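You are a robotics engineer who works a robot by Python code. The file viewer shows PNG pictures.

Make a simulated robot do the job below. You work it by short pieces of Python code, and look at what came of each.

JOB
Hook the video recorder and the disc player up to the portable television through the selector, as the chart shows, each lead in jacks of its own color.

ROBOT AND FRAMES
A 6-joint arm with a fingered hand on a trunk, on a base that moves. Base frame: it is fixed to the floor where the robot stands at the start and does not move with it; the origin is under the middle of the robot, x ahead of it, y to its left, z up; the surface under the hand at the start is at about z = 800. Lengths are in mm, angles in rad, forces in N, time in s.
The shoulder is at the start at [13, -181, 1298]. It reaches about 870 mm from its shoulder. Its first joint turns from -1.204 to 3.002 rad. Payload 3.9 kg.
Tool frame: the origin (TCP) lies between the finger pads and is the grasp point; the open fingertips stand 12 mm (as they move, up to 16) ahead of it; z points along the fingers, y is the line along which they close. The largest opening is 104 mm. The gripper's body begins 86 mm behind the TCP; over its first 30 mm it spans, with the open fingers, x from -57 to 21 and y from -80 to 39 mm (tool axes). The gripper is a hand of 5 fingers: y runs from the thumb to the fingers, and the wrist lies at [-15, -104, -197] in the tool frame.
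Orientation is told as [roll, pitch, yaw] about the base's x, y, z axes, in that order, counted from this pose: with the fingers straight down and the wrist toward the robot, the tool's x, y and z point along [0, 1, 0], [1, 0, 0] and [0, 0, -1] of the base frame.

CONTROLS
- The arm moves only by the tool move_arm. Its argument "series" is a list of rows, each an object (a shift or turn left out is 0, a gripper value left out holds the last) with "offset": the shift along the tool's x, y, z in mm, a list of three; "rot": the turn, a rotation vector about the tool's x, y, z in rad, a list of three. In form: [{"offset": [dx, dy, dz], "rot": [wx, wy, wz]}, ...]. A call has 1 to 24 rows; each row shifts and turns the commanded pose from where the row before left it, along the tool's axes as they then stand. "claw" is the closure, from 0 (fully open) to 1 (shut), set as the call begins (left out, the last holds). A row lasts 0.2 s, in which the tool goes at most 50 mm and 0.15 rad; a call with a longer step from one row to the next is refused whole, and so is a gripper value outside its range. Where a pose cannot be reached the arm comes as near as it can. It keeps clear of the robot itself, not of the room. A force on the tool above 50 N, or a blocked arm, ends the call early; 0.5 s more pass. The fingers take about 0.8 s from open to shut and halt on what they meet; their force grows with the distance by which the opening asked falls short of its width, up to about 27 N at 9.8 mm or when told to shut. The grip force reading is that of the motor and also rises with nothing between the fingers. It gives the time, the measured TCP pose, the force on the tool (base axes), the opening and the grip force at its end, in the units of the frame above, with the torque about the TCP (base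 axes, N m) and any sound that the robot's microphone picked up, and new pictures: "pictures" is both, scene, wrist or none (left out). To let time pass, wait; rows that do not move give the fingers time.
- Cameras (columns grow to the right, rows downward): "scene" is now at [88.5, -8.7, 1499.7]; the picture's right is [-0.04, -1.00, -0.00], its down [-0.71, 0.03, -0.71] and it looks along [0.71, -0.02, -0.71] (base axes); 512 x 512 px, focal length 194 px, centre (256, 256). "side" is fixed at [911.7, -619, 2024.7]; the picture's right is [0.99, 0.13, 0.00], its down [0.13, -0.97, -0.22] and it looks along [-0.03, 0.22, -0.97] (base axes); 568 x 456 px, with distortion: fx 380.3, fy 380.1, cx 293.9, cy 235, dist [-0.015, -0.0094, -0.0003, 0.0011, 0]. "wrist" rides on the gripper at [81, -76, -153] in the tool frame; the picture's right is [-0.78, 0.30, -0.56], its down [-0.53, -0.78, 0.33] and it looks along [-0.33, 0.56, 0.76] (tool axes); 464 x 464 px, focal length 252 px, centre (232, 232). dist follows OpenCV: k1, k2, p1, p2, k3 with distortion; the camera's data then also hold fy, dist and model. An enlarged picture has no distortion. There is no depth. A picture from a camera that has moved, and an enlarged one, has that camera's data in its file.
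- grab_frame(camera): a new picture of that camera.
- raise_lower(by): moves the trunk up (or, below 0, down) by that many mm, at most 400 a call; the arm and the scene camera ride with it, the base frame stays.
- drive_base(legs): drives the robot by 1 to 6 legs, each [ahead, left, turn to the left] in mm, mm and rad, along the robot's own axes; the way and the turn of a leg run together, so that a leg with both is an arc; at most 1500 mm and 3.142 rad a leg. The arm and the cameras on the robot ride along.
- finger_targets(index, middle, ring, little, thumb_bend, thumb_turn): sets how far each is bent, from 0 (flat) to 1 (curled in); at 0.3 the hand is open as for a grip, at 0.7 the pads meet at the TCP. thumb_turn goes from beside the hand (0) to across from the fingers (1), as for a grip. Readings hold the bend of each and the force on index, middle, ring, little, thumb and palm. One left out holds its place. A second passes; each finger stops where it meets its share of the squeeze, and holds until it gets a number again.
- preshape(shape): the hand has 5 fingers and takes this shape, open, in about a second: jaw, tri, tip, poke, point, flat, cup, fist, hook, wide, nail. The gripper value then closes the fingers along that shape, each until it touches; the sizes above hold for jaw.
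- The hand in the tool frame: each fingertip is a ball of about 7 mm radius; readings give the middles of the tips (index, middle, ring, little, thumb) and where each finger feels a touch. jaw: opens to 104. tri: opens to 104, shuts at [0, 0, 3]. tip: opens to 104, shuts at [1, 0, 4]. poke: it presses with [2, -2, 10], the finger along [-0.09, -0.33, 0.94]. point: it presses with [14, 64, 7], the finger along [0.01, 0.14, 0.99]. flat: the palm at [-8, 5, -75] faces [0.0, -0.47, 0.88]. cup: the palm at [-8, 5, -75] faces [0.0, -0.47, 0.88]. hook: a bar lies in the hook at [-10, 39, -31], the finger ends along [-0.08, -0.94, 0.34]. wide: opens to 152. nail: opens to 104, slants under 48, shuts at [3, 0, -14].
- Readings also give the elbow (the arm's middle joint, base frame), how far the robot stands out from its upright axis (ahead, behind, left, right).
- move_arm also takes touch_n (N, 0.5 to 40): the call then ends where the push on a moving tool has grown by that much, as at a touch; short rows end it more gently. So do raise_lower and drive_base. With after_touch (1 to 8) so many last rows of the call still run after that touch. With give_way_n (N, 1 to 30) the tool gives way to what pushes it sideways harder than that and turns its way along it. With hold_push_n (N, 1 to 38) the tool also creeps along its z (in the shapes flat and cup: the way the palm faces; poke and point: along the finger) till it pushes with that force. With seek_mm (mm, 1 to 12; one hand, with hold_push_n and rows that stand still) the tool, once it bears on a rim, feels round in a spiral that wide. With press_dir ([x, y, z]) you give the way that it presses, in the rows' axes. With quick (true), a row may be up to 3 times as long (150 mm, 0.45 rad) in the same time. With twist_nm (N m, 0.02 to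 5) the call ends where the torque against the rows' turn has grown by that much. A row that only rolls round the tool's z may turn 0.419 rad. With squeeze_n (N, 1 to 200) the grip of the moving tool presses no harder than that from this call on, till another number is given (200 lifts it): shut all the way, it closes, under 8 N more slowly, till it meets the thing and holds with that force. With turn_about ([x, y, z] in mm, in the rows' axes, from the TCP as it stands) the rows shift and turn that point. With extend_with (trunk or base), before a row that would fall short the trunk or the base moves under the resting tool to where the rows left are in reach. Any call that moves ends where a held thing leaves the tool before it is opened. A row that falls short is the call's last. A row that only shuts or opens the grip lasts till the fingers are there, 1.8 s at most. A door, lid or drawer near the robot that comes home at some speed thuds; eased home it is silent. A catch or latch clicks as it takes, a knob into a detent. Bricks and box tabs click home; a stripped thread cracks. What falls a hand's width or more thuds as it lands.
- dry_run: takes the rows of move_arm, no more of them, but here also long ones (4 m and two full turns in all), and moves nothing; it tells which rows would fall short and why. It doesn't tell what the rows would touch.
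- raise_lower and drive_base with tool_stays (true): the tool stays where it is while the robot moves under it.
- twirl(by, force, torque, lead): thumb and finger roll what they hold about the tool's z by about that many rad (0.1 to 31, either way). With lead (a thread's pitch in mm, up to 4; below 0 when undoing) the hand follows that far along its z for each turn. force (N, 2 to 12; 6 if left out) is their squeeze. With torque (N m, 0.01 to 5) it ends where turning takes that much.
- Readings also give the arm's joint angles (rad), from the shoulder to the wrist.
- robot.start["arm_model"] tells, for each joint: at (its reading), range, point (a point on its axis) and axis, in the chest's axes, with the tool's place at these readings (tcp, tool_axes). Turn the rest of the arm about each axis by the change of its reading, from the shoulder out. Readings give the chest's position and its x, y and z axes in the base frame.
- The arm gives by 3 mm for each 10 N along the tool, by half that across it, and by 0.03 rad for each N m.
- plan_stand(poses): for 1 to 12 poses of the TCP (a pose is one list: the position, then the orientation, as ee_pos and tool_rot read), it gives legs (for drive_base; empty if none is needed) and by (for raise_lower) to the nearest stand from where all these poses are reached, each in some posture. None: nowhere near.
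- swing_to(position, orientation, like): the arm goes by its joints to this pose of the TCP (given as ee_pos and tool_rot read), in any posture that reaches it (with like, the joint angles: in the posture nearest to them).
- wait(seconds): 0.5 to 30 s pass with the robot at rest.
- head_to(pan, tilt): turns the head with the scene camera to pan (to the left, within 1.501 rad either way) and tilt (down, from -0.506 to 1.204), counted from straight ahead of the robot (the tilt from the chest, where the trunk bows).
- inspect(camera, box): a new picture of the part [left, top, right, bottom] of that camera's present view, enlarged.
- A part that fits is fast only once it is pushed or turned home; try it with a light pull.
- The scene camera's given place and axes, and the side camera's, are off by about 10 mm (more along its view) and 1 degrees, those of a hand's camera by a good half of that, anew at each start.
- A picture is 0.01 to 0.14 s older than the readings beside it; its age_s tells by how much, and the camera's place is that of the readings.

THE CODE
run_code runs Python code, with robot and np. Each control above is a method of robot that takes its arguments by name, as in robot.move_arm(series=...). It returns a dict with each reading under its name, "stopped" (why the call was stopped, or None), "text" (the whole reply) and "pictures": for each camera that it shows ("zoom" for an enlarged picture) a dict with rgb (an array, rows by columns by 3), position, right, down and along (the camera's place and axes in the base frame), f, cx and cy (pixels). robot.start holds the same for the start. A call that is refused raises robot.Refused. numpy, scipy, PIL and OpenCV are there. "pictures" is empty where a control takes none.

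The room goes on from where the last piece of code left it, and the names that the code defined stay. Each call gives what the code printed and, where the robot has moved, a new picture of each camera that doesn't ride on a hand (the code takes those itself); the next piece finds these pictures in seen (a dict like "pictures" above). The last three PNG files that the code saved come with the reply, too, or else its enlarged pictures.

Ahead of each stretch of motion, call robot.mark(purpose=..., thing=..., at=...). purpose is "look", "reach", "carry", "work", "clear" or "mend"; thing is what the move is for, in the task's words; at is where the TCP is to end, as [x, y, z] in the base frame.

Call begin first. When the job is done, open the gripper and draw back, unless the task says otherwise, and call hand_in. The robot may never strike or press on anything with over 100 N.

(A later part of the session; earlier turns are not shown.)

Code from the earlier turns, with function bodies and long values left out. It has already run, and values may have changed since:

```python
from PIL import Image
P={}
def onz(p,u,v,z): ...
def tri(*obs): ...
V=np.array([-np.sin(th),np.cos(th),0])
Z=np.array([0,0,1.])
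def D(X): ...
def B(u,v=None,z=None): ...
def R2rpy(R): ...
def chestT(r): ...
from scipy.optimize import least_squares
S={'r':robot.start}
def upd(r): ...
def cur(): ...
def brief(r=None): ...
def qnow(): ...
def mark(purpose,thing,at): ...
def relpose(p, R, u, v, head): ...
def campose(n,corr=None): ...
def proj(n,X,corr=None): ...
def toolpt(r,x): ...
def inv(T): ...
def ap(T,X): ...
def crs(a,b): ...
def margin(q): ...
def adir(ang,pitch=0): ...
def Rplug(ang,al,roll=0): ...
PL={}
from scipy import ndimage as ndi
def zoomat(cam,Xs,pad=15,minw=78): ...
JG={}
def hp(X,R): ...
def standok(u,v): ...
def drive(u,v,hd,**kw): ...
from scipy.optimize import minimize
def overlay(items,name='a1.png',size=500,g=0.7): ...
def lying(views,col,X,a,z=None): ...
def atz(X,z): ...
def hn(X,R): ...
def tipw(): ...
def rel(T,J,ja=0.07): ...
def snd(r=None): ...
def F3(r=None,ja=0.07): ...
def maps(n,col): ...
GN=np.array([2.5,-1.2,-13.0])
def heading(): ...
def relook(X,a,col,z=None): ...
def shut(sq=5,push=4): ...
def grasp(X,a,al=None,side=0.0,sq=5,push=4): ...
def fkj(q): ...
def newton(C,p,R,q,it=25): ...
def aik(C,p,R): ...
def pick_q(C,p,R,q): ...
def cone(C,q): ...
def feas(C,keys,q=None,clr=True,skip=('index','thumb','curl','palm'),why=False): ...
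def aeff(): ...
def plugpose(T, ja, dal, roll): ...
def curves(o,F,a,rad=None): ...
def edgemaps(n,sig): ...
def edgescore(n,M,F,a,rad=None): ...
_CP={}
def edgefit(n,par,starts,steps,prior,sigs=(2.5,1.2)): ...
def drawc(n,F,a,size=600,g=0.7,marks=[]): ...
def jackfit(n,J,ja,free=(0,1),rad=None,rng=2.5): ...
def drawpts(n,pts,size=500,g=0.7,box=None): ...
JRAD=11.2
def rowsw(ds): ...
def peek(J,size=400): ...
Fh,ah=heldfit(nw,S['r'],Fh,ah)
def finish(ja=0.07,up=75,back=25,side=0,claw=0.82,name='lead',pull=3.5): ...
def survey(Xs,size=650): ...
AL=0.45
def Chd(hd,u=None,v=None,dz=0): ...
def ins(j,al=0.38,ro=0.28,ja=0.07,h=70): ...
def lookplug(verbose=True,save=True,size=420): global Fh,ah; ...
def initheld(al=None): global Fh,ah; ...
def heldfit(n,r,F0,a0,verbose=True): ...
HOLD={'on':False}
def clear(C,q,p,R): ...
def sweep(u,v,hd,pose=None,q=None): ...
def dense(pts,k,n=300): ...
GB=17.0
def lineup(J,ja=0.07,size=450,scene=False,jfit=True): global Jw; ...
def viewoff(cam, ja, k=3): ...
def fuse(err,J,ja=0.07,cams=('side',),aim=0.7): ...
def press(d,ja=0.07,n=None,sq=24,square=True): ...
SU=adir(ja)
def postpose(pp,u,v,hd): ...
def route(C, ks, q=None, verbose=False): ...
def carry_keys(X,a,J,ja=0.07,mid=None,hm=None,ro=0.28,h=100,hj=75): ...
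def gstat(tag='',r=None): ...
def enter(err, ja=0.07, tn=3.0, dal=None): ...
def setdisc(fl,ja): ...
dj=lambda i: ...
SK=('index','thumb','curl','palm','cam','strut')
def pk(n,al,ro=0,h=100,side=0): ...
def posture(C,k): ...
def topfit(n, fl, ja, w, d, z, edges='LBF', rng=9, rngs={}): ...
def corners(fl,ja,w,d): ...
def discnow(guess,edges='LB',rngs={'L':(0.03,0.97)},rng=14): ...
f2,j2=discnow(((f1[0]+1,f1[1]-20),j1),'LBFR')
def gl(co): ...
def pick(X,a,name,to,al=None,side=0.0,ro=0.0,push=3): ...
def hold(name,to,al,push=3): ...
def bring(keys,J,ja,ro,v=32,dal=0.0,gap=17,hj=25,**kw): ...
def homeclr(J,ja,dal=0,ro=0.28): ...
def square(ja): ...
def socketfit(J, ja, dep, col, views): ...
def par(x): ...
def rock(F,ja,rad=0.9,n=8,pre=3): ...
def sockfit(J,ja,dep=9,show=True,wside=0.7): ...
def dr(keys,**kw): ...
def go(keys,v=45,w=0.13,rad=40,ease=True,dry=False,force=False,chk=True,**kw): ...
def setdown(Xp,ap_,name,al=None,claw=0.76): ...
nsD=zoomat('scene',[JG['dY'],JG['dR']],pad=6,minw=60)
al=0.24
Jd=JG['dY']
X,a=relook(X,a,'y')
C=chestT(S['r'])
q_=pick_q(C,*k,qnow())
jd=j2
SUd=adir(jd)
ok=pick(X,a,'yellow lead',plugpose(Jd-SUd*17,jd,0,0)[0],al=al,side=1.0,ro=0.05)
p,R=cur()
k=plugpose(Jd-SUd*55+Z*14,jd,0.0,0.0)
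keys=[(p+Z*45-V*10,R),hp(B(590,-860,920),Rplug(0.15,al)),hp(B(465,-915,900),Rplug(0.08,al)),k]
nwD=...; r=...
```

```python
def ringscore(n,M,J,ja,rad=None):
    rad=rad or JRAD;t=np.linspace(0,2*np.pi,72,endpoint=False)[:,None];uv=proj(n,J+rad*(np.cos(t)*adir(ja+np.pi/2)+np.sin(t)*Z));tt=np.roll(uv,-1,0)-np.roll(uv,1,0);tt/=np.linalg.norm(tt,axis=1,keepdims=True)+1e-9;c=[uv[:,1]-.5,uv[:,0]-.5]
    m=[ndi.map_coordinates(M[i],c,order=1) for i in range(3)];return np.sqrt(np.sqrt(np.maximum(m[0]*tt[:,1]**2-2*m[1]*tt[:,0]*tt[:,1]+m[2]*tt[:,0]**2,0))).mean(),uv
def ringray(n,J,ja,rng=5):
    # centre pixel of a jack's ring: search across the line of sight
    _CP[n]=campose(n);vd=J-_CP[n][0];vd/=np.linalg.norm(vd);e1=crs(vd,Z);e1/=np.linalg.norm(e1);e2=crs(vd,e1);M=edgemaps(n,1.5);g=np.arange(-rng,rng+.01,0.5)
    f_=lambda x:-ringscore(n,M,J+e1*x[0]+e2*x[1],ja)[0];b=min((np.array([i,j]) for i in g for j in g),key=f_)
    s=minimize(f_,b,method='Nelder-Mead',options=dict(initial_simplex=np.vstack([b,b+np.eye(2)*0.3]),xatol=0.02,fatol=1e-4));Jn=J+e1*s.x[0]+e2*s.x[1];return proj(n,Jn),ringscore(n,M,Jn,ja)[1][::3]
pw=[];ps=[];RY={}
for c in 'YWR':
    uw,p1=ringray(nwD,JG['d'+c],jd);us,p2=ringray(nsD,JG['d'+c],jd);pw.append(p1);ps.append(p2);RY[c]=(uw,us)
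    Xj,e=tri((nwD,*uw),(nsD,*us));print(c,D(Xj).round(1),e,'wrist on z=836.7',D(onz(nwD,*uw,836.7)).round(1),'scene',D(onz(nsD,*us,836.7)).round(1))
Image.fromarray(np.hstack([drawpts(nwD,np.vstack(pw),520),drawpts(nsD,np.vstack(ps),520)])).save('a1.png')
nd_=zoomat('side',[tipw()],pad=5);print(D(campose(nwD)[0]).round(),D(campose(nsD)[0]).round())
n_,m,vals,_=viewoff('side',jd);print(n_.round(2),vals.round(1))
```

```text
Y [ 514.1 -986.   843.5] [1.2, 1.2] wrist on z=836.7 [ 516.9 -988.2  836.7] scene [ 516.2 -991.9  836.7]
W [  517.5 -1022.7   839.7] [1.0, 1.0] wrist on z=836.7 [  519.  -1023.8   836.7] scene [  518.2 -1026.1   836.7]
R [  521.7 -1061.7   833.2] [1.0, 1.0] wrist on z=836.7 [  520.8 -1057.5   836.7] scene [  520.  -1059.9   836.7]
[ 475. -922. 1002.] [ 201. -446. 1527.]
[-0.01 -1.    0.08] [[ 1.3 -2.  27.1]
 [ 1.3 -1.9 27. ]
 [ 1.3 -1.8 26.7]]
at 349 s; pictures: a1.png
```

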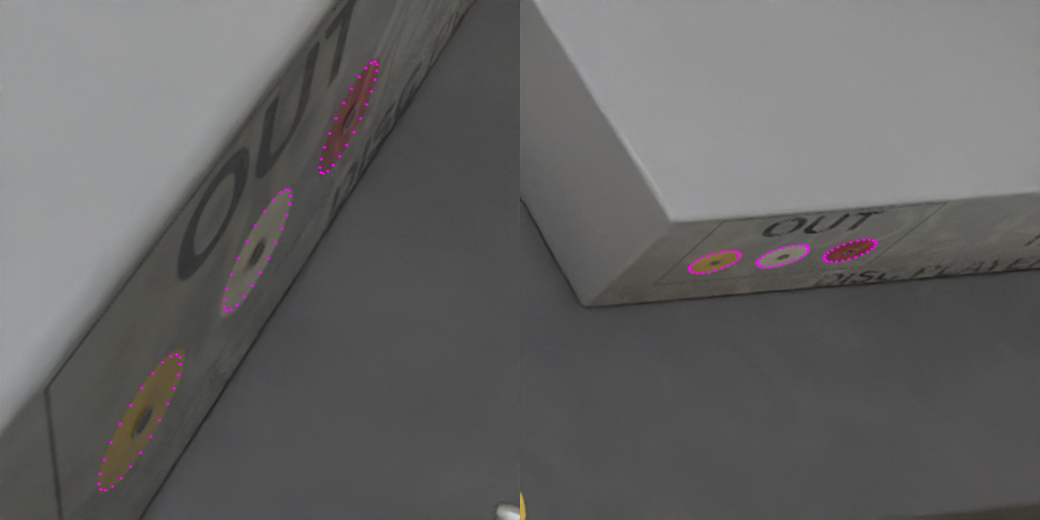

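```python
def groupfit(names,ja,rng=5,sp=33.85,free_ja=False,verbose=True):
    obs=[]
    for k in names:
        n=zoomat('wrist',[JG[k]],pad=28);uv,pts=ringray(n,JG[k],ja,rng);obs.append((n,uv,'YWR'.index(k[-1]),pts))
    J0=JG[names[0][:-1]+'Y']
    def res(x): return np.concatenate([(proj(n,J0+x[:3]+adir(ja+x[3]*free_ja-np.pi/2)*sp*i)-uv)/P[n]['f']*180 for n,uv,i,_ in obs]+[[x[3]*10]])
    s=least_squares(res,np.zeros(4));Jy=J0+s.x[:3]
    if verbose: print('group',D(Jy).round(1),'dja',s.x[3].round(3),'res',s.fun.round(2))
    return Jy,obs
JG['dY']=B(516.5,-987.5,838.5)
for i,c in enumerate('WR'): JG['d'+c]=JG['dY']+adir(jd-np.pi/2)*33.85*(i+1)
Jy,obs=groupfit(['dY','dW','dR'],jd,rng=3,free_ja=True)
Image.fromarray(np.hstack([drawpts(n,pts,380) for n,uv,i,pts in obs])).save('a1.png')
k5=520/464
print('bottom edge',[D(onz(nwD,x/k5,y/k5,800)).round(1) for x,y in [(140,519),(297,285),(472,3)]])
print('top edge',[D(onz(nwD,x/k5,y/k5,885)).round(1) for x,y in [(2,425),(160,210),(333,2)]])
print(JRAD)
```

```text
group [ 516.2 -987.6  839.6] dja -0.003 res [ 0.01 -0.02 -0.01  0.04  0.   -0.03 -0.03]
bottom edge [array([ 516.2, -987.3,  800. ]), array([  518.4, -1043.7,   800. ]), array([  525.1, -1138.8,   800. ])]
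top edge [array([ 515.3, -961.7,  885. ]), array([ 517.7, -992.3,  885. ]), array([  518.9, -1034. ,   885. ])]
11.2
at 349 s; pictures: a1.png
```

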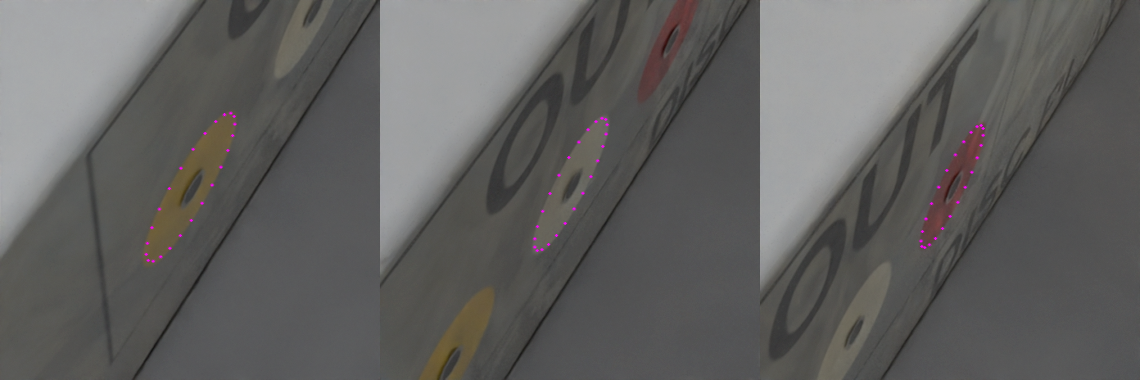

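```python
JG['dY']=B(516.3,-987.8,839.4)
for i,c in enumerate('WR'): JG['d'+c]=JG['dY']+adir(jd-np.pi/2)*33.85*(i+1)
Jd=JG['dY'];k=plugpose(Jd-SUd*15,jd,0,0);r=go([(k[0]-SUd*15+Z*2,k[1]),k],v=20,rad=8)
lookplug(save=False);err=rel(tipw(),Jd,jd);print(err.round(1),rel(cur()[1]@ah,0,jd).round(2))
mark('work','yellow lead',cur()[0]+SUd*24)
dep=enter(err,jd,tn=2.5,dal=0.0);peek(Jd);lookplug(save=False);print('tip rel',rel(tipw(),Jd,jd).round(1))
```

```text
held [23.1]: ahead 19.0 off [-0.9 -0.4  3.4] al 15.1 yaw -0.0
[-16.3   0.    0.7] [ 1.   -0.   -0.01]
enter: stopped True moved [20.1 -0.4 -1.1] depth 3.8 F [ 0.7 -1.   0.9] [12.7, 0.0, 0.1, 0.1, 11.7, 0.0] []
held [21.6]: ahead 17.8 off [-0.8 -1.   3.3] al 13.6 yaw 0.1
tip rel [2.7 0.2 0.6]
at 352 s; pictures: scene, side, a1.png
```

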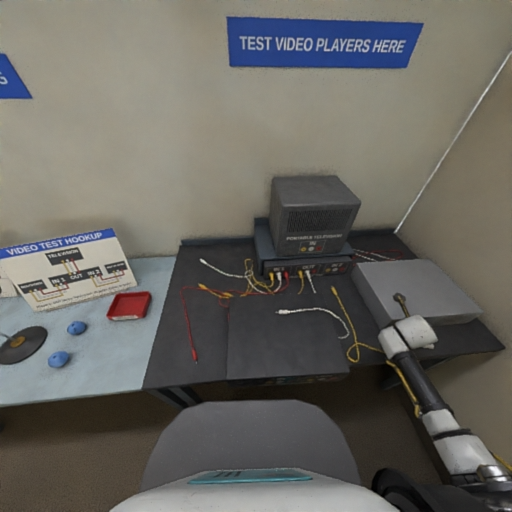

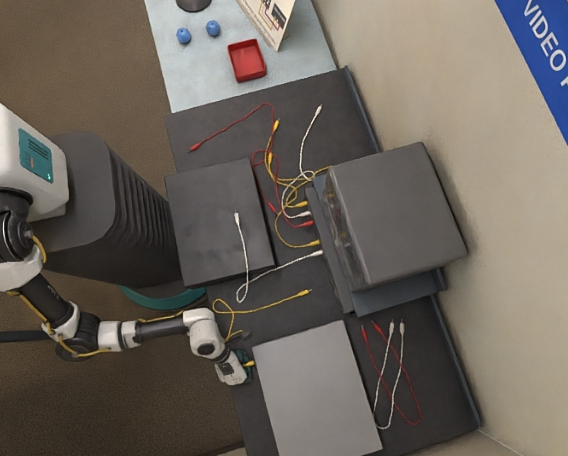

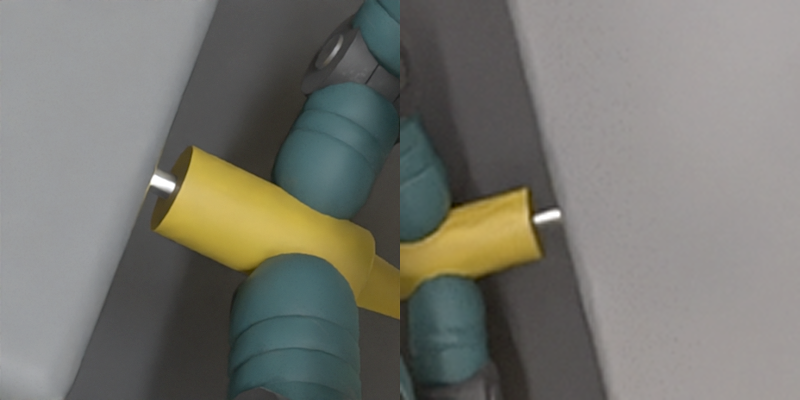

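```python
p0=cur()[0];ims=[]
for i in range(4):
    r=upd(robot.move_arm(series=rowsw([SUd*1.5]*2),give_way_n=1.0))
    nd=zoomat('side',[Jd],pad=3,minw=72);ims.append(drawpts(nd,[proj(nd,atz(Jd,885))],260,box=(proj(nd,Jd-SUd*6),60)))
    print(i,'moved',rel(cur()[0],p0,jd).round(1),'F',F3(ja=jd),r['finger forces'][0],snd(),r['t'])
    if snd() or -F3(ja=jd)[0]>5: break
f3,j3=discnow((f2,j2),'LBR',rng=6)
Image.fromarray(np.hstack(ims)).save('a2.png')
```

```text
0 moved [ 0.6  1.3 -1.5] F [-3.9  0.6  0.3] 12.9 [] 352.8
1 moved [ 3.1  0.2 -1.5] F [-3.5 -0.8  1.6] 13.1 [] 353.6
2 moved [ 6.1  0.  -2. ] F [-5.8 -0.6  1.2] 13.1 [] 354.4
disc (np.float64(515.3), np.float64(-941.9)) 0.055 0.24 corner moves [[5.6, -39.2], [0.3, -39.5], [5.9, -43.2], [0.6, -43.6]]
at 354 s; pictures: scene, side, a1.png, a2.png
```

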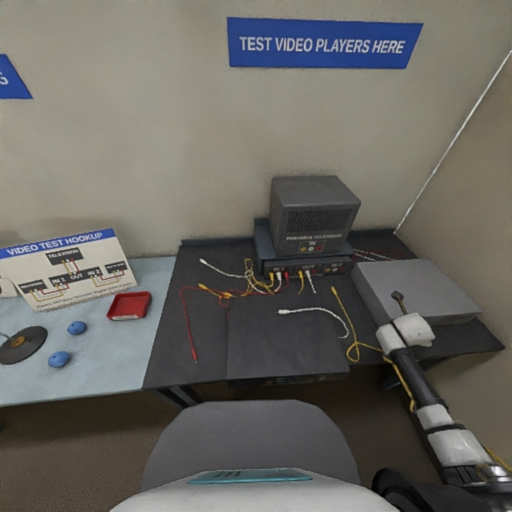

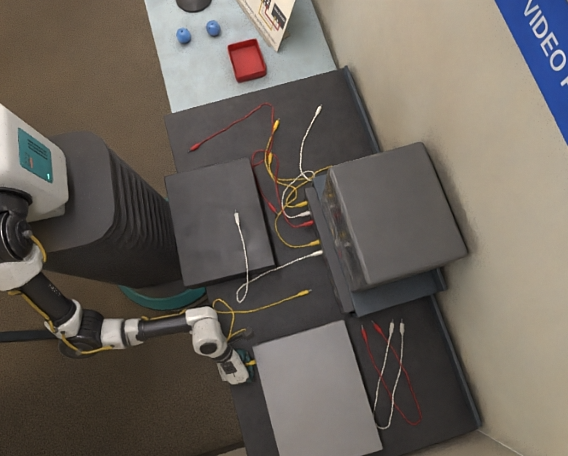

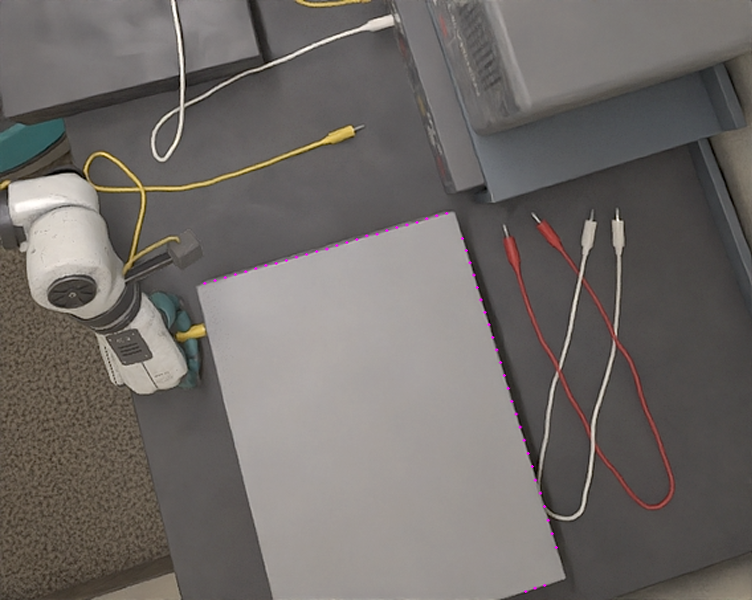

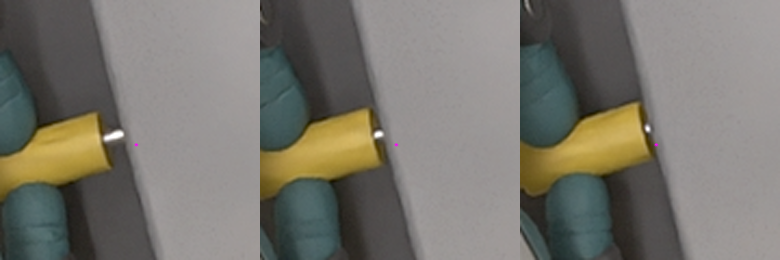

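```python
r=upd(robot.move_arm(series=rowsw([SUd*1.5]*3),give_way_n=1.0))
print('moved',rel(cur()[0],p0,jd).round(1),'F',F3(ja=jd),r['finger forces'][0],snd(),r['t'])
f3,j3=discnow((f3,j3),'LBR',rng=7)
nd=zoomat('side',[Jd],pad=3,minw=72);Image.fromarray(drawpts(nd,[proj(nd,atz(Jd,885))],260,box=(proj(nd,Jd-SUd*6),60))).save('a1.png')
```

```text
moved [ 9.1  0.7 -2.2] F [-7.   0.9  2.2] 12.1 [] 355.3
disc (np.float64(519.0), np.float64(-940.7)) 0.0463 0.13 corner moves [[9.3, -38.0], [0.9, -38.5], [9.7, -44.4], [1.3, -44.9]]
at 355 s; pictures: scene, side, a1.png
```

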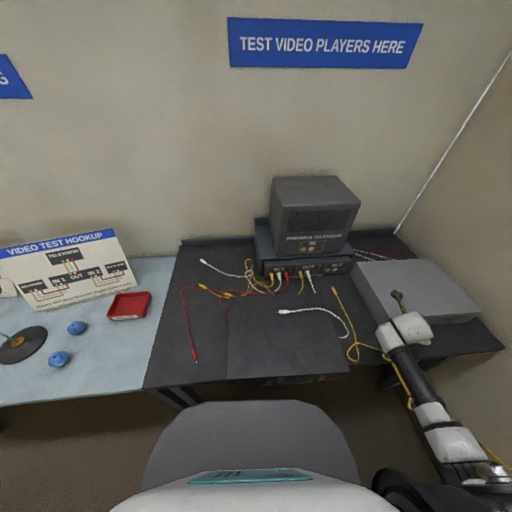

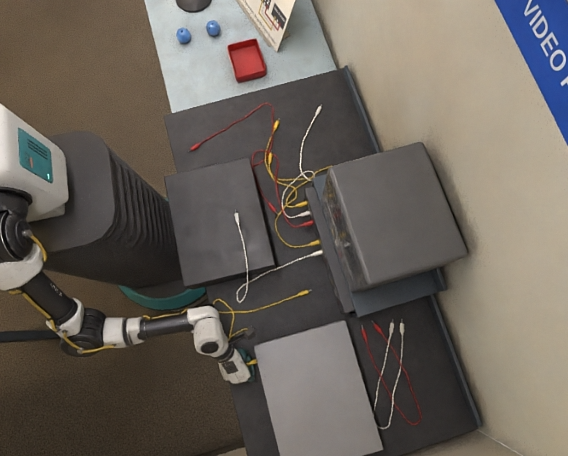

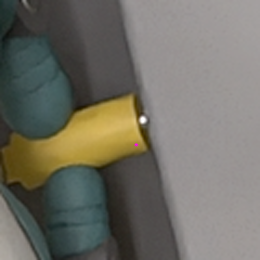

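```python
setdisc(f3,j3);jd=j3;HOLD['on']=False
def letgo(ja,name,up=75,back=25,side=0,claw=0.82):
    a=adir(ja);f=F3(ja=ja);p,R=cur();end=p-R[:,2]*22+Z*(up-20)-a*back+adir(ja+np.pi/2)*side;mark('clear',name,end)
    d=(a*f[0]+adir(ja+np.pi/2)*f[1]+Z*f[2])/1.9
    if np.linalg.norm(d)>1: upd(robot.move_arm(series=rowsw([d])))
    r=upd(robot.move_arm(series=rowsw([0*a,0*a]),claw=claw));print('open gap',r['finger_gap'],r['finger forces'],F3(ja=ja),snd())
    p,R=cur();go([(p-R[:,2]*24,R),(end,R)],v=22,rad=10,force=True);print(snd())
letgo(jd,'yellow lead',up=80,back=5,side=35)
nd=zoomat('side',[B(380,-700,806),B(520,-1100,806),B(800,-700,806),B(800,-950,806)],pad=8);overlay([(nd,[],[])],size=560)
n1=zoomat('side',[PL['yC2'][0]],pad=10);X,a,s=lying([n1],'y',*PL['yC2']);PL['yC2']=(X,a);print(D(X).round(1),np.degrees(a),s)
initheld(0.3)
for u,v in [(116,-440),(116,-500),(116,-560),(125,-650),(135,-750)]:
    for hd in (0.2,0.35,0.5,0.7):
        print(u,v,hd,[(feas(Chd(hd,u,v,dz),pk('yC2',0.3,0.06),why=True,skip=SK),feas(Chd(hd,u,v,dz),ins('i2Y',0.38,0.0),why=True,skip=SK)) for dz in (0,-50)])
```

```text
open gap 18.7 [0.1, 0.1, 0.1, 0.0, 0.1, 0.0] [-0.4 -0.   0.9] []
[]
[ 693.6 -820.   806.2] 7.313014699146521 416.48383808756944
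116 -440 0.2 [((0.09, 'fore-rec'), (0.26, 'lim')), ((0.1, 'fore-rec'), (0.35, 'fore-rec'))]
116 -440 0.35 [((0.08, 'fore-rec'), (0.31, 'fore-rec')), ((0.08, 'fore-rec'), (0.32, 'fore-rec'))]
116 -440 0.5 [((0.07, 'fore-rec'), (0.3, 'fore-rec')), ((0.07, 'fore-rec'), (0.3, 'fore-rec'))]
116 -440 0.7 [((-1, 'path'), (-1, 'start')), ((-1, 'path'), (-1, 'start'))]
116 -500 0.2 [((0.09, 'fore-rec'), (0.32, 'fore-rec')), ((0.1, 'fore-rec'), (0.34, 'fore-rec'))]
116 -500 0.35 [((0.08, 'fore-rec'), (0.31, 'fore-rec')), ((0.08, 'fore-rec'), (0.32, 'fore-rec'))]
116 -500 0.5 [((0.07, 'fore-rec'), (0.3, 'fore-rec')), ((0.07, 'fore-rec'), (0.3, 'fore-rec'))]
116 -500 0.7 [((-1, 'path'), (0.32, 'fore-rec')), ((-1, 'path'), (-1, 'start'))]
116 -560 0.2 [((0.08, 'fore-rec'), (0.31, 'fore-rec')), ((0.09, 'fore-rec'), (0.33, 'fore-rec'))]
116 -560 0.35 [((0.08, 'fore-rec'), (0.31, 'fore-rec')), ((0.08, 'fore-rec'), (0.32, 'fore-rec'))]
116 -560 0.5 [((0.07, 'fore-rec'), (0.3, 'fore-rec')), ((0.07, 'fore-rec'), (0.26, 'lim'))]
116 -560 0.7 [((0.09, 'fore-rec'), (0.31, 'fore-rec')), ((-1, 'path'), (0.25, 'lim'))]
125 -650 0.2 [((0.07, 'fore-rec'), (0.27, 'lim')), ((0.09, 'fore-rec'), (0.26, 'lim'))]
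125 -650 0.35 [((0.07, 'fore-rec'), (0.3, 'fore-rec')), ((0.08, 'fore-rec'), (0.31, 'fore-rec'))]
125 -650 0.5 [((0.07, 'fore-rec'), (0.3, 'fore-rec')), ((0.07, 'fore-rec'), (0.23, 'lim'))]
125 -650 0.7 [((0.08, 'fore-rec'), (0.21, 'lim')), ((0.02, 'lim'), (0.08, 'lim'))]
135 -750 0.2 [((0.07, 'fore-rec'), (0.01, 'lim')), ((0.05, 'lim'), (0.07, 'lim'))]
135 -750 0.35 [((0.07, 'fore-rec'), (0.22, 'lim')), ((0.07, 'fore-rec'), (0.21, 'lim'))]
135 -750 0.5 [((0.07, 'fore-rec'), (0.3, 'fore-rec')), ((0.07, 'fore-rec'), (0.25, 'lim'))]
135 -750 0.7 [((0.08, 'fore-rec'), (0.2, 'lim')), ((-1, 'path'), (0.08, 'lim'))]
at 360 s; pictures: scene, side, a1.png
```

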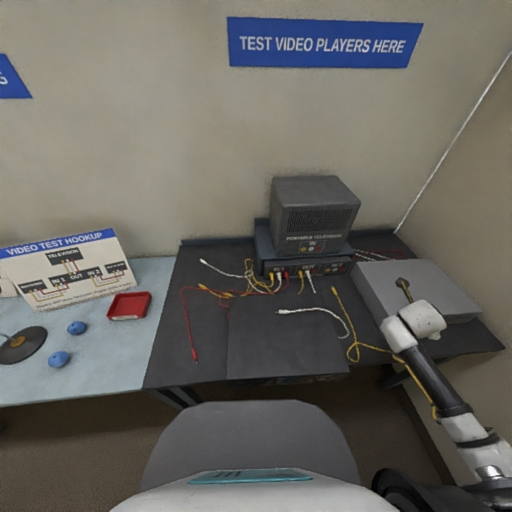

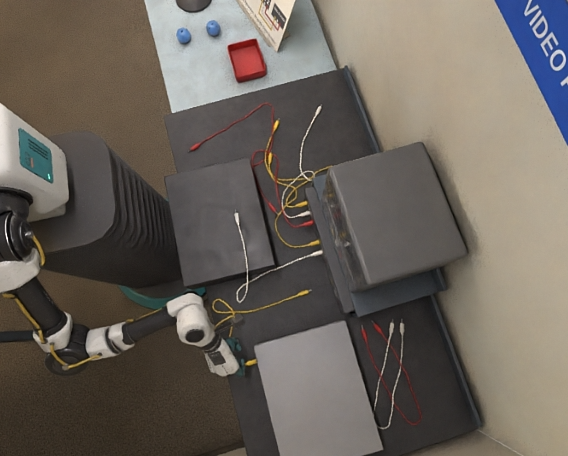

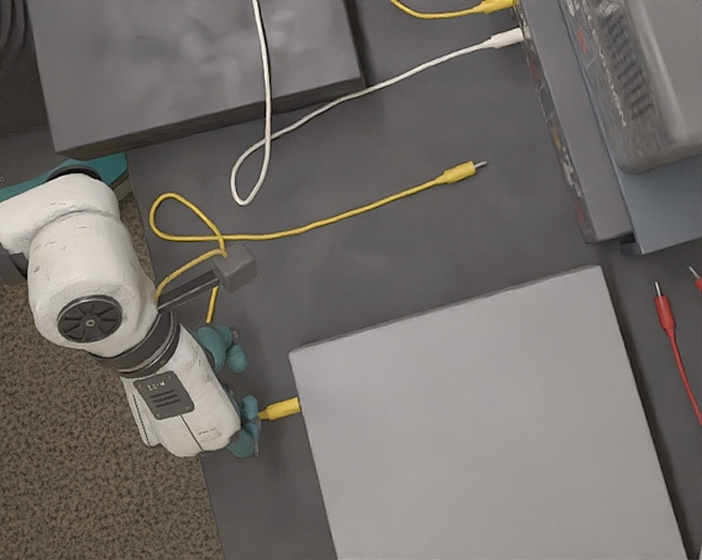

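```python
nd=zoomat('side',[PL[n][0] for n in ('rC1','rC2','wC1','wC2')],pad=12);o_=[]
for n in ('rC1','rC2','wC1','wC2'):
    X1,a1,s=lying([nd],n[0],*PL[n]);PL[n]=(X1,a1);print(n,D(X1).round(1),np.degrees(a1).round(1),round(s));o_.append((X1+GB*adir(a1),adir(a1)))
overlay([(nd,o_,[])],size=450)
initheld(0.38);it2={'yC2':pk('yC2',0.3,0.06),'i2Y':ins('i2Y',0.38,0.0),'wC1':pk('wC1',AL),'i2W':ins('i2W',0.4,0.25),'rC2':pk('rC2',AL),'i2R':ins('i2R',0.4,0.2),'wC2':pk('wC2',AL)}
out=[]
for u,v in [(120,-560),(122,-620),(125,-680),(130,-740),(145,-800),(165,-860),(172,-920)]:
    for hd in (0.2,0.3,0.4,0.5,0.6,0.7):
        for dz in (-30,-70,-110,-150,-190):
            C=Chd(hd,u,v,dz);t={n:feas(C,k,why=True,skip=SK+(('neck','fore') if n[:2]=='yC' else ())) for n,k in it2.items()}
            out.append(((u,v,hd,dz),t))
out.sort(key=lambda x:-min(x[1][n][0] for n in ('wC1','i2W','rC2','i2R')))
for k,t in out[:12]: print(k,standok(*k[:2]),' '.join('%s:%d%s'%(n,100*m[0],m[1][:3]) for n,m in t.items()))
```

```text
rC1 [ 851.1 -987.   806.2] 90.9 431
rC2 [ 896.9 -978.1  806.2] 114.1 433
wC1 [ 936.9 -988.7  806.2] 64.3 414
wC2 [ 969.6 -995.2  806.2] 74.8 418
(172, -920, 0.6, -70) True yC2:7lim i2Y:12lim wC1:17for i2W:15lim rC2:34wri i2R:13lim wC2:27lim
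(172, -920, 0.7, -30) True yC2:13lim i2Y:17lim wC1:12for i2W:16lim rC2:32wri i2R:14lim wC2:-100pat
(172, -920, 0.5, -110) True yC2:-100pat i2Y:1lim wC1:22for i2W:9lim rC2:35wri i2R:13lim wC2:28lim
(172, -920, 0.6, -110) True yC2:5lim i2Y:10lim wC1:17for i2W:6lim rC2:37wri i2R:5lim wC2:45for
(172, -920, 0.7, -70) True yC2:5lim i2Y:9lim wC1:12for i2W:7lim rC2:36wri i2R:5lim wC2:41for
(145, -800, 0.7, -190) False yC2:-100sta i2Y:-100sta wC1:14for i2W:4lim rC2:35wri i2R:12lim wC2:25upp
(145, -800, 0.7, -150) False yC2:-100pat i2Y:-100sta wC1:16for i2W:2lim rC2:32wri i2R:12lim wC2:48lim
(165, -860, 0.5, -150) True yC2:4lim i2Y:8for wC1:3upp i2W:1lim rC2:35wri i2R:0lim wC2:42lim
(165, -860, 0.7, -70) True yC2:1lim i2Y:7lim wC1:14for i2W:2lim rC2:32wri i2R:0lim wC2:39lim
(172, -920, 0.5, -150) True yC2:-100sta i2Y:0lim wC1:-5upp i2W:6lim rC2:31upp i2R:5lim wC2:36upp
(165, -860, 0.4, -190) True yC2:-100sta i2Y:-100sta wC1:-21upp i2W:2lim rC2:30upp i2R:1lim wC2:33upp
(120, -560, 0.2, -30) True yC2:41lim i2Y:33for wC1:-100sta i2W:46lim rC2:-100sta i2R:50lim wC2:-100sta
at 360 s; pictures: a1.png
```

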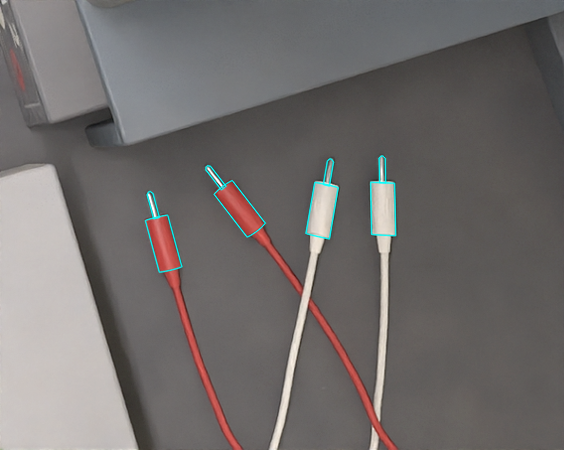

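```python
X,a=PL['yC2'];al=0.31;ro=0.06
st=(119,-540,0.25);print(sweep(*st))
mark('reach','yellow lead',X)
p,R=cur();pre=relpose(*hp(B(620,-835,965),Rplug(0.13,al,ro)),*st);print(D(pre[0]).round(),D(p).round())
go([(p+Z*25,R),pre],dry=True)
```

```text
(36, ('index', 'disc'), np.float64(0.3))
[ 528. -853.  952.] [ 484. -955.  909.]
  robot: ok
n 4 err 0 margin 0.22 maxdq 0.21 end [ 0.12  0.29  0.    1.89 -0.34 -1.79  1.69] | clear []
  min cone 0.33
at 360 s; pictures: scene, side
```

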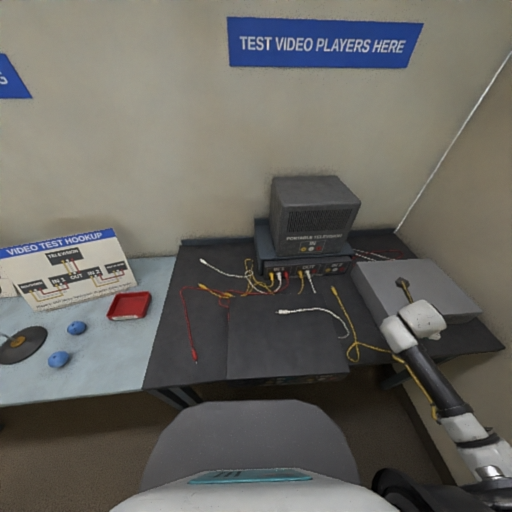

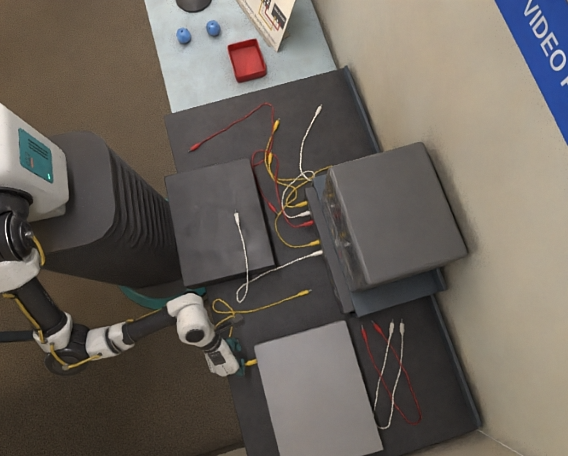

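```python
drive(*st)
keys=[hp(B(660,-860,925),Rplug(a,al,ro)),hp(X+Z*70,Rplug(a,al,ro)),hp(X+Z*38,Rplug(a,al,ro))]
go(keys+[hp(X,Rplug(a,al,ro))],dry=True)
go(keys,claw=0.8,rad=25);X,a=relook(X,a,'y');brief()
def poseclr(k,n=5):
    C=chestT(S['r']);q_=pick_q(C,*k,qnow());return None if q_ is None else (round(margin(q_),2),[(k_[0]+'-'+k_[1],int(d)) for k_,d in sorted(clear(C,q_,*k).items(),key=lambda x:x[1])[:n]])
for al_ in (0.31,0.35,0.4): print(poseclr(hp(X,Rplug(a,al_,ro))))
```

```text
base [ 117. -544.] 0.259 None
  robot: ok
n 7 err 0 margin 0.41 maxdq 0.16 end [ 0.29  0.16  0.    1.15 -0.48 -1.25  1.89] | clear [('index-desk', 4, 6), ('fore-rec', 5, 6), ('curl-desk', 5, 6), ('thumb-desk', 7, 6), ('neck-rec', 21, 6)]
  min cone 0.38
plug [ 694.7 -819.   806.2] 10.1 shift [1.3 0.9 0. ] score 311
t 363.7 stop None D [ 695.5 -822.9  834.2] rpy [0.311, 0.06, -1.087] F [0.1 0.7 1.1] M [0.04, 0.02, -0.01] gap 19.9 ff [0.0, 0.0, 0.0, 0.0, 0.0, 0.0] q [0.272, 0.18, 0.0, 1.312, -0.452, -1.379, 1.82]
(np.float64(0.58), [('index-desk', 4), ('curl-desk', 5), ('fore-rec', 5), ('thumb-desk', 7), ('neck-rec', 22)])
(np.float64(0.58), [('fore-rec', 2), ('index-desk', 4), ('curl-desk', 4), ('thumb-desk', 7), ('neck-rec', 21)])
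(np.float64(0.58), [('fore-rec', -2), ('curl-desk', 3), ('index-desk', 4), ('thumb-desk', 7), ('neck-rec', 19)])
at 364 s; pictures: scene, side, a1.png
```

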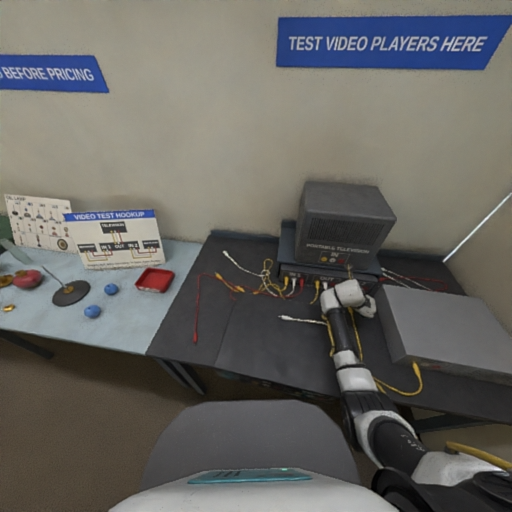

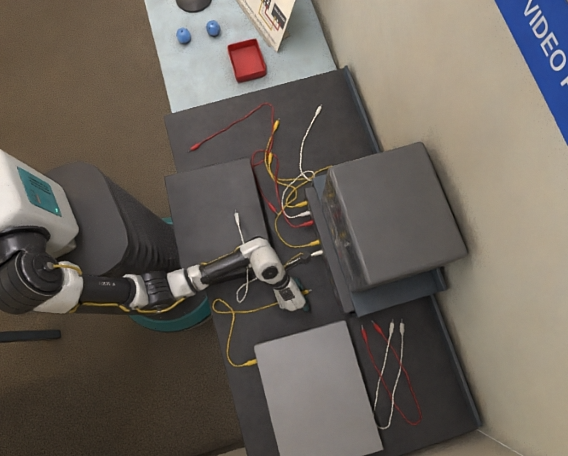

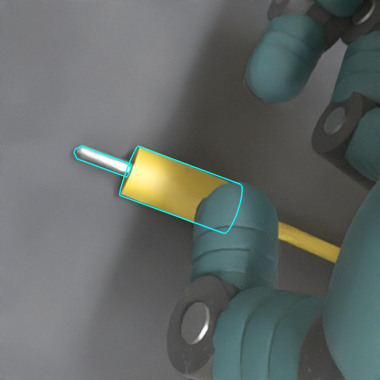

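```python
J=JG['i2Y'];ja=0.07
ok=pick(X,a,'yellow lead',plugpose(J-SU*17,ja,0,0)[0],al=al,side=0.5,ro=0.07)
if ok:
    k=plugpose(J-SU*22,ja,0.09,0.05);p,R=cur();keys=[(p+Z*14,R),k];go(keys,dry=True)
    r=go(keys,v=16,rad=10,squeeze_n=16);gstat();err=lineup(J,scene=True,size=380);print([homeclr(J,ja,d_,0.05) for d_ in (0.06,0.1,0.14)])
```

```text
down G [ 694.  -815.8  806.7] [-0.2  3.3  0.5] [0.7, -0.5, 3.0] ['touch: [[-3.4, 21.0, -8.5], -, -, -, -]']
shut G [ 693.4 -818.3  807.5] gap 8.1 [6.8, 0.1, 0.1, 0.0, 4.8, 0.0] ['touch: [[1.2, 6.9, -11.6], -, -, -, [1.2, -6.9, -13.3]]'] [1.2, -0.9, 4.0]
lifted [9.7, 0.0, 0.0, 0.0, 9.5, 0.0] ['touch: [[2.6, 5.2, -11.9], -, -, -, [2.9, -7.2, -13.4]]']
held [23.9]: ahead 18.2 off [-1.1 -2.   3.2] al 17.1 yaw -3.7
  robot: ok
n 2 err 0 margin 0.57 maxdq 0.13 end [ 0.4   0.17  0.    1.08 -0.52 -1.25  1.96] | clear [('plug-sel', 20, 1), ('plug-desk', 25, 0)]
  min cone 0.45
 t 371.9 gap 6.0 ff 6.4 6.6 mot 7.6 tips [  4.5   8.2 -13.7] [  3.3 -11.8 -15.6] ['touch: [[2.6, 4.6, -11.6], -, -, -, [2.8, -6.7, -12.8]]'] 0.75 0.5
held [25.5]: ahead 17.1 off [-1.1 -0.5  3.3] al 18.4 yaw -1.6
jack by wrist [ 0.5 -0.1  0. ] tip rel [-22.7  -3.4   0.4] axis [1.   0.03 0.06] [6.4, 0.0, 0.0, 0.1, 6.6, 0.0] ['touch: [[2.6, 4.6, -11.6], -, -, -, [2.8, -6.7, -12.8]]']
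[(np.float64(0.46), [('cam-tv', 4), ('thumb-sel', 6), ('index-sel', 7)]), (np.float64(0.49), [('thumb-sel', 6), ('index-sel', 7), ('cam-tv', 11)]), (np.float64(0.51), [('thumb-sel', 7), ('index-sel', 8), ('cam-tv', 17)])]
at 372 s; pictures: scene, side, a1.png
```

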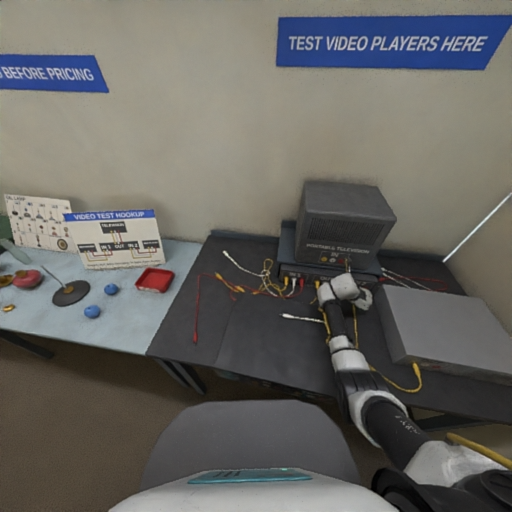

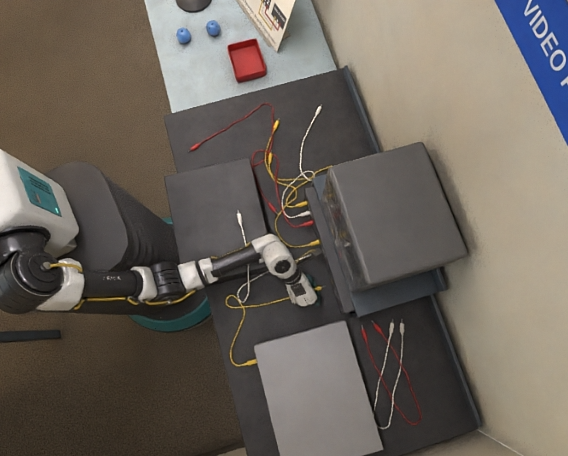

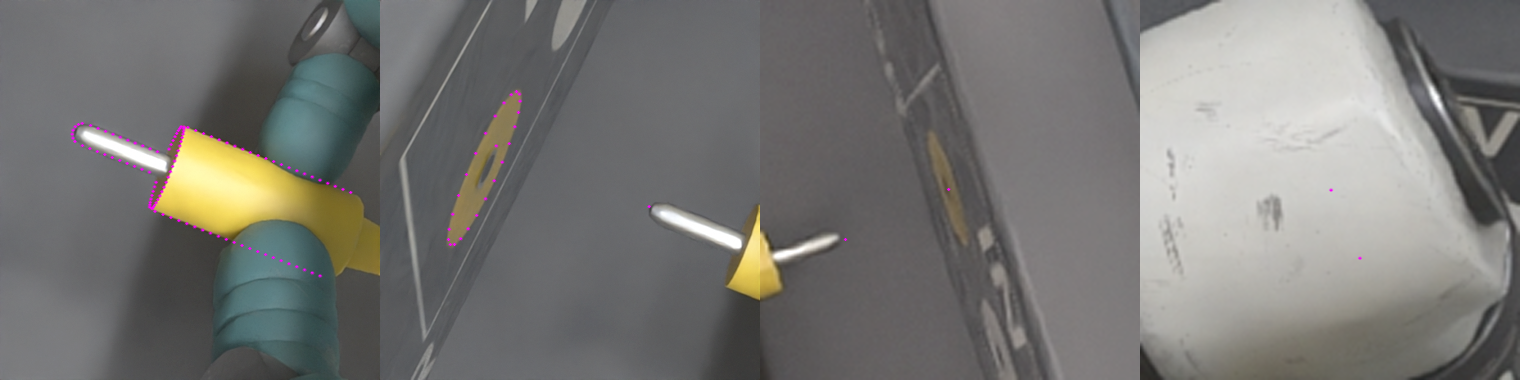

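```python
err2=fuse(err,J);mark('work','yellow lead',cur()[0]+SU*36)
dep=enter(err2,dal=0.07);peek(J);lookplug(save=False);print('tip rel',rel(tipw(),J).round(1),rel(cur()[1]@ah,0).round(2))
def home(J,ja,first=13,fmax=17,sq=24):
    r=press(first,ja,sq=sq)
    for i in range(3):
        if any('snap' in s for s in snd()) or -F3(ja=ja)[0]>fmax: break
        r=press(4,ja,square=False,sq=sq)
    ok=any('snap' in s for s in snd());peek(J);print('G rel',rel(toolpt(S['r'],GN),J,ja).round(1),'snap',ok);return ok
if dep>3.4: ok=home(J,ja)
```

```text
side normal [-1.   -0.06] shifts [-0.7 -0.7 -0.7] along -0.9 score 21.6
fused [-22.7  -3.2   0.5]
enter: stopped True moved [27.5  4.6 -1.5] depth 4.8 F [-1.1  0.2 -0.6] [9.2, 0.0, 0.1, 0.0, 8.4, 0.0] []
held [25.1]: ahead 16.4 off [-1.   0.3  3. ] al 17.9 yaw -1.7
tip rel [ 4.6  0.3 -0.6] [ 1.   -0.    0.09]
square [-0.  -0.   2.3] [-2.9 -0.   0. ]
press: moved [ 8.2 -0.8  2.3] F [-10.2   1.4   0. ] [22.4, 0.0, 0.0, 0.1, 22.1, 0.0] [] None
press: moved [ 4.4 -0.5 -0.3] F [-10.6   2.    0.6] [22.4, 0.0, 0.0, 0.1, 22.8, 0.0] ['heard: snap'] None
G rel [-13.4  -0.8   1.9] snap True
at 379 s; pictures: scene, side, a1.png
```

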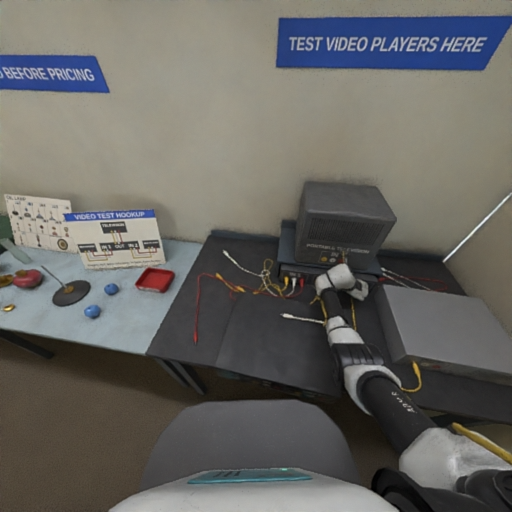

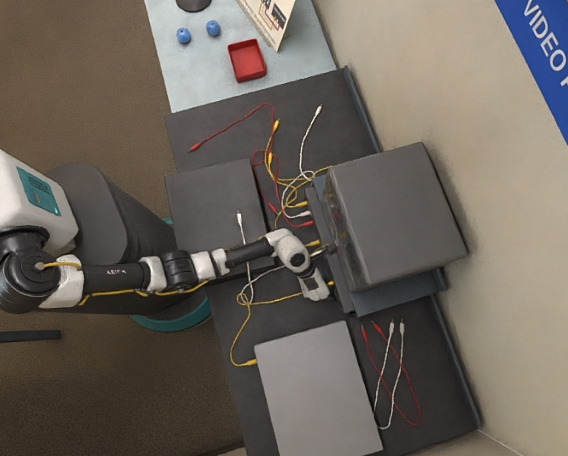

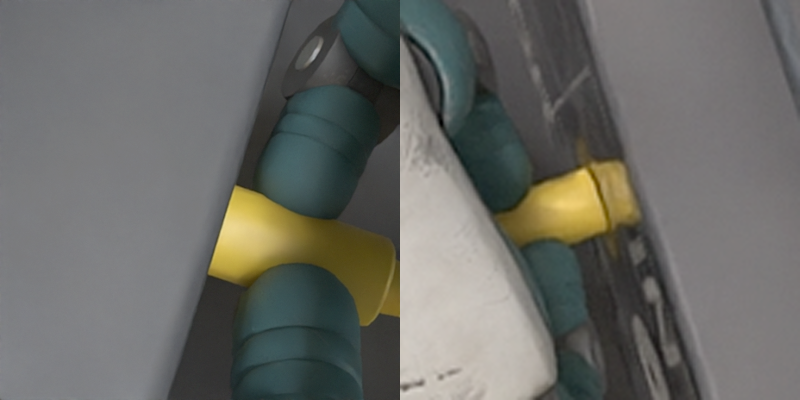

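```python
HOLD['on']=False;print(finish(ja,up=120,back=35,side=-30,name='yellow lead'));brief()
def plist(k): return [float(x) for x in k[0]]+[float(x) for x in R2rpy(k[1])]
def askstand(ks):
    r=robot.plan_stand(poses=[plist(k) for k in ks]);return r['text'][:300]
initheld(0.38)
print(askstand([it2['wC2'][0],it2['wC2'][1],it2['i2W'][-1],it2['i2W'][0],it2['rC2'][0],it2['i2R'][-1]]))
out=[]
for u,v in [(150,-840),(165,-860),(170,-890),(172,-920),(175,-950),(178,-980),(140,-900),(140,-960)]:
    for hd in (0.5,0.6,0.7,0.8,0.9):
        for dz in (0,-30,-60,-90):
            C=Chd(hd,u,v,dz);t={n:feas(C,it2[n],why=True,skip=SK) for n in ('wC2','i2W','rC2','i2R')}
            out.append(((u,v,hd,dz),t))
out.sort(key=lambda x:-min(m[0] for m in x[1].values()))
for k,t in out[:10]: print(k,standok(*k[:2]),' '.join('%s:%d%s'%(n,100*m[0],m[1][:3]) for n,m in t.items()))
k=out[0][0];C=Chd(k[2],k[0],k[1],k[3])
for n in ('wC2','i2W','i2R'): posture(C,it2[n][-1 if n[0]=='i' else 0])
posture(C,it2['i2W'][0])
```

```text
pull: F [ 3.2 -0.1 -1.1] moved [-2.3  0.2  0.1] []
open gap 20.1 [0.1, 0.0, 0.0, 0.1, 0.0, 0.0] [ 0.1  0.2 -0.6] []
[]
True
t 383.0 stop None D [ 734.4 -845.9  950.9] rpy [0.396, 0.051, -1.169] F [-0.6  0.1  0.1] M [0.03, -0.03, -0.02] gap 19.1 ff [0.0, 0.1, 0.0, 0.0, 0.0, 0.0] q [0.415, 0.262, 0.0, 1.45, -0.407, -1.593, 1.778]
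legs: [[0.0, -225.0, 0.0], [0.0, 0.0, 0.262]]
by: -300.0
(178, -980, 0.7, -30) True wC2:19lim i2W:20lim rC2:35wri i2R:18lim
(175, -950, 0.7, -30) True wC2:21lim i2W:18lim rC2:34wri i2R:16lim
(170, -890, 0.5, -90) True wC2:18lim i2W:15lim rC2:32wri i2R:15lim
(172, -920, 0.6, -60) True wC2:22lim i2W:17lim rC2:33wri i2R:15lim
(175, -950, 0.6, -60) True wC2:23lim i2W:15lim rC2:34wri i2R:17lim
(172, -920, 0.7, -30) True wC2:19lim i2W:16lim rC2:32wri i2R:14lim
(170, -890, 0.6, -60) True wC2:20lim i2W:15lim rC2:31wri i2R:13lim
(178, -980, 0.7, -60) True wC2:35for i2W:14lim rC2:38wri i2R:12lim
(175, -950, 0.6, -90) True wC2:42lim i2W:13lim rC2:37wri i2R:11lim
(178, -980, 0.6, -60) True wC2:21lim i2W:10lim rC2:36wri i2R:14lim
[ 0.68  0.43  0.    0.54  0.27 -0.51  0.79] sh,el,fe,wr [array([  303., -1111.,  1290.]), array([  553., -1081.,  1074.]), array([  824., -1003.,   960.]), array([  845., -1061.,   964.])] m 0.19 [('fore-disc', 31), ('wrist-disc', 38), ('fore-riser', 42)]
[ 0.53 -0.11  0.    1.06 -0.63 -1.59  2.42] sh,el,fe,wr [array([  303., -1111.,  1290.]), array([ 425., -962., 1019.]), array([ 646., -753.,  993.]), array([ 682., -793., 1024.])] m 0.29 [('fore-rec', 58), ('wrist-tv', 74), ('neck-tv', 80)]
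[ 0.47 -0.07  0.    1.13 -0.63 -1.62  2.37] sh,el,fe,wr [array([  303., -1111.,  1290.]), array([ 424., -980., 1009.]), array([ 650., -778.,  988.]), array([ 684., -817., 1021.])] m 0.33 [('fore-rec', 63), ('fore-disc', 75), ('wrist-tv', 75)]
[ 0.46 -0.19  0.    1.38 -0.73 -1.8   2.27] sh,el,fe,wr [array([  303., -1111.,  1290.]), array([ 392., -955., 1011.]), array([ 612., -750., 1063.]), array([ 641., -795., 1094.])] m 0.2 [('fore-disc', 114), ('wrist-tv', 118), ('upper-disc', 121)]
at 383 s; pictures: scene, side
```

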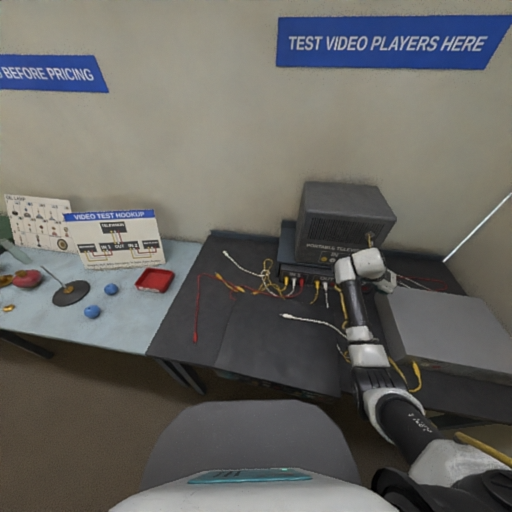

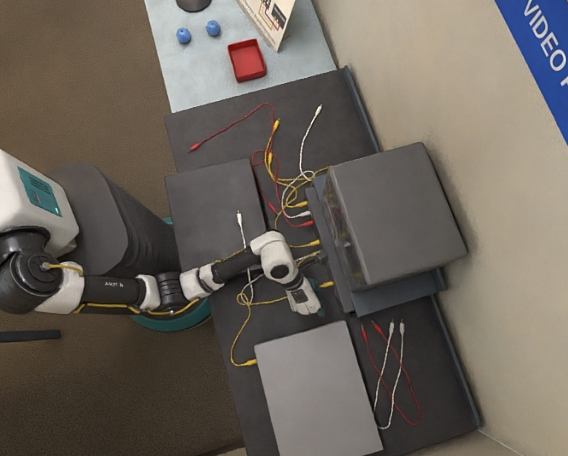

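```python
def robotok(C,ks):
    # the robot's own verdict on these poses, as seen from chest pose C
    M=chestT(S['r'])@inv(C);return dr([(ap(M,k[0]),M[:3,:3]@k[1]) for k in ks])
Xw,aw=PL['wC2'];it2['wC2']=[hp(Xw+adir(aw-np.pi/2)*s_+Z*z_,Rplug(aw,AL)) for s_,z_ in ((20,0),(50,0),(50,60))]
out=[]
for u,v in [(125,-740),(130,-800),(140,-850),(150,-900),(155,-950),(160,-990)]:
    for hd in (0.4,0.5,0.6,0.7,0.8):
        a1=max((min(feas(Chd(hd,u,v,dz),it2[n],why=True,skip=SK) for n in ('wC2','rC2')),dz) for dz in (-60,-90,-120,-150,-180,-220))
        a2=max((min(feas(Chd(hd,u,v,dz),it2[n],why=True,skip=SK) for n in ('i2W','i2R')),dz) for dz in (25,0,-30,-60,-90))
        out.append((min(a1[0][0],a2[0][0]),u,v,hd,a1,a2))
out.sort(key=lambda x:-x[0])
for o_ in out[:8]:
    _,u,v,hd,a1,a2=o_;print(o_[1:],standok(u,v),robotok(Chd(hd,u,v,a2[1]),it2['i2W']))
```

```text
(160, -990, 0.8, ((0.26, 'upper-disc'), -150), ((0.26, 'lim'), 25)) True ok
(155, -950, 0.8, ((0.25, 'lim'), -150), ((0.24, 'lim'), 25)) True ok
(150, -900, 0.8, ((0.2, 'upper-disc'), -180), ((0.22, 'lim'), 25)) True ok
(140, -850, 0.8, ((0.07, 'upper-disc'), -220), ((0.22, 'lim'), 25)) True ok
(155, -950, 0.7, ((0.02, 'upper-disc'), -180), ((0.31, 'lim'), 25)) True ok
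(160, -990, 0.7, ((-0.13, 'upper-disc'), -180), ((0.24, 'lim'), 25)) True ok
(150, -900, 0.7, ((-0.2, 'upper-disc'), -220), ((0.29, 'lim'), 25)) True ok
(155, -950, 0.6, ((-0.41, 'upper-disc'), -220), ((0.21, 'lim'), 25)) True ok
at 383 s; pictures: scene, side
```

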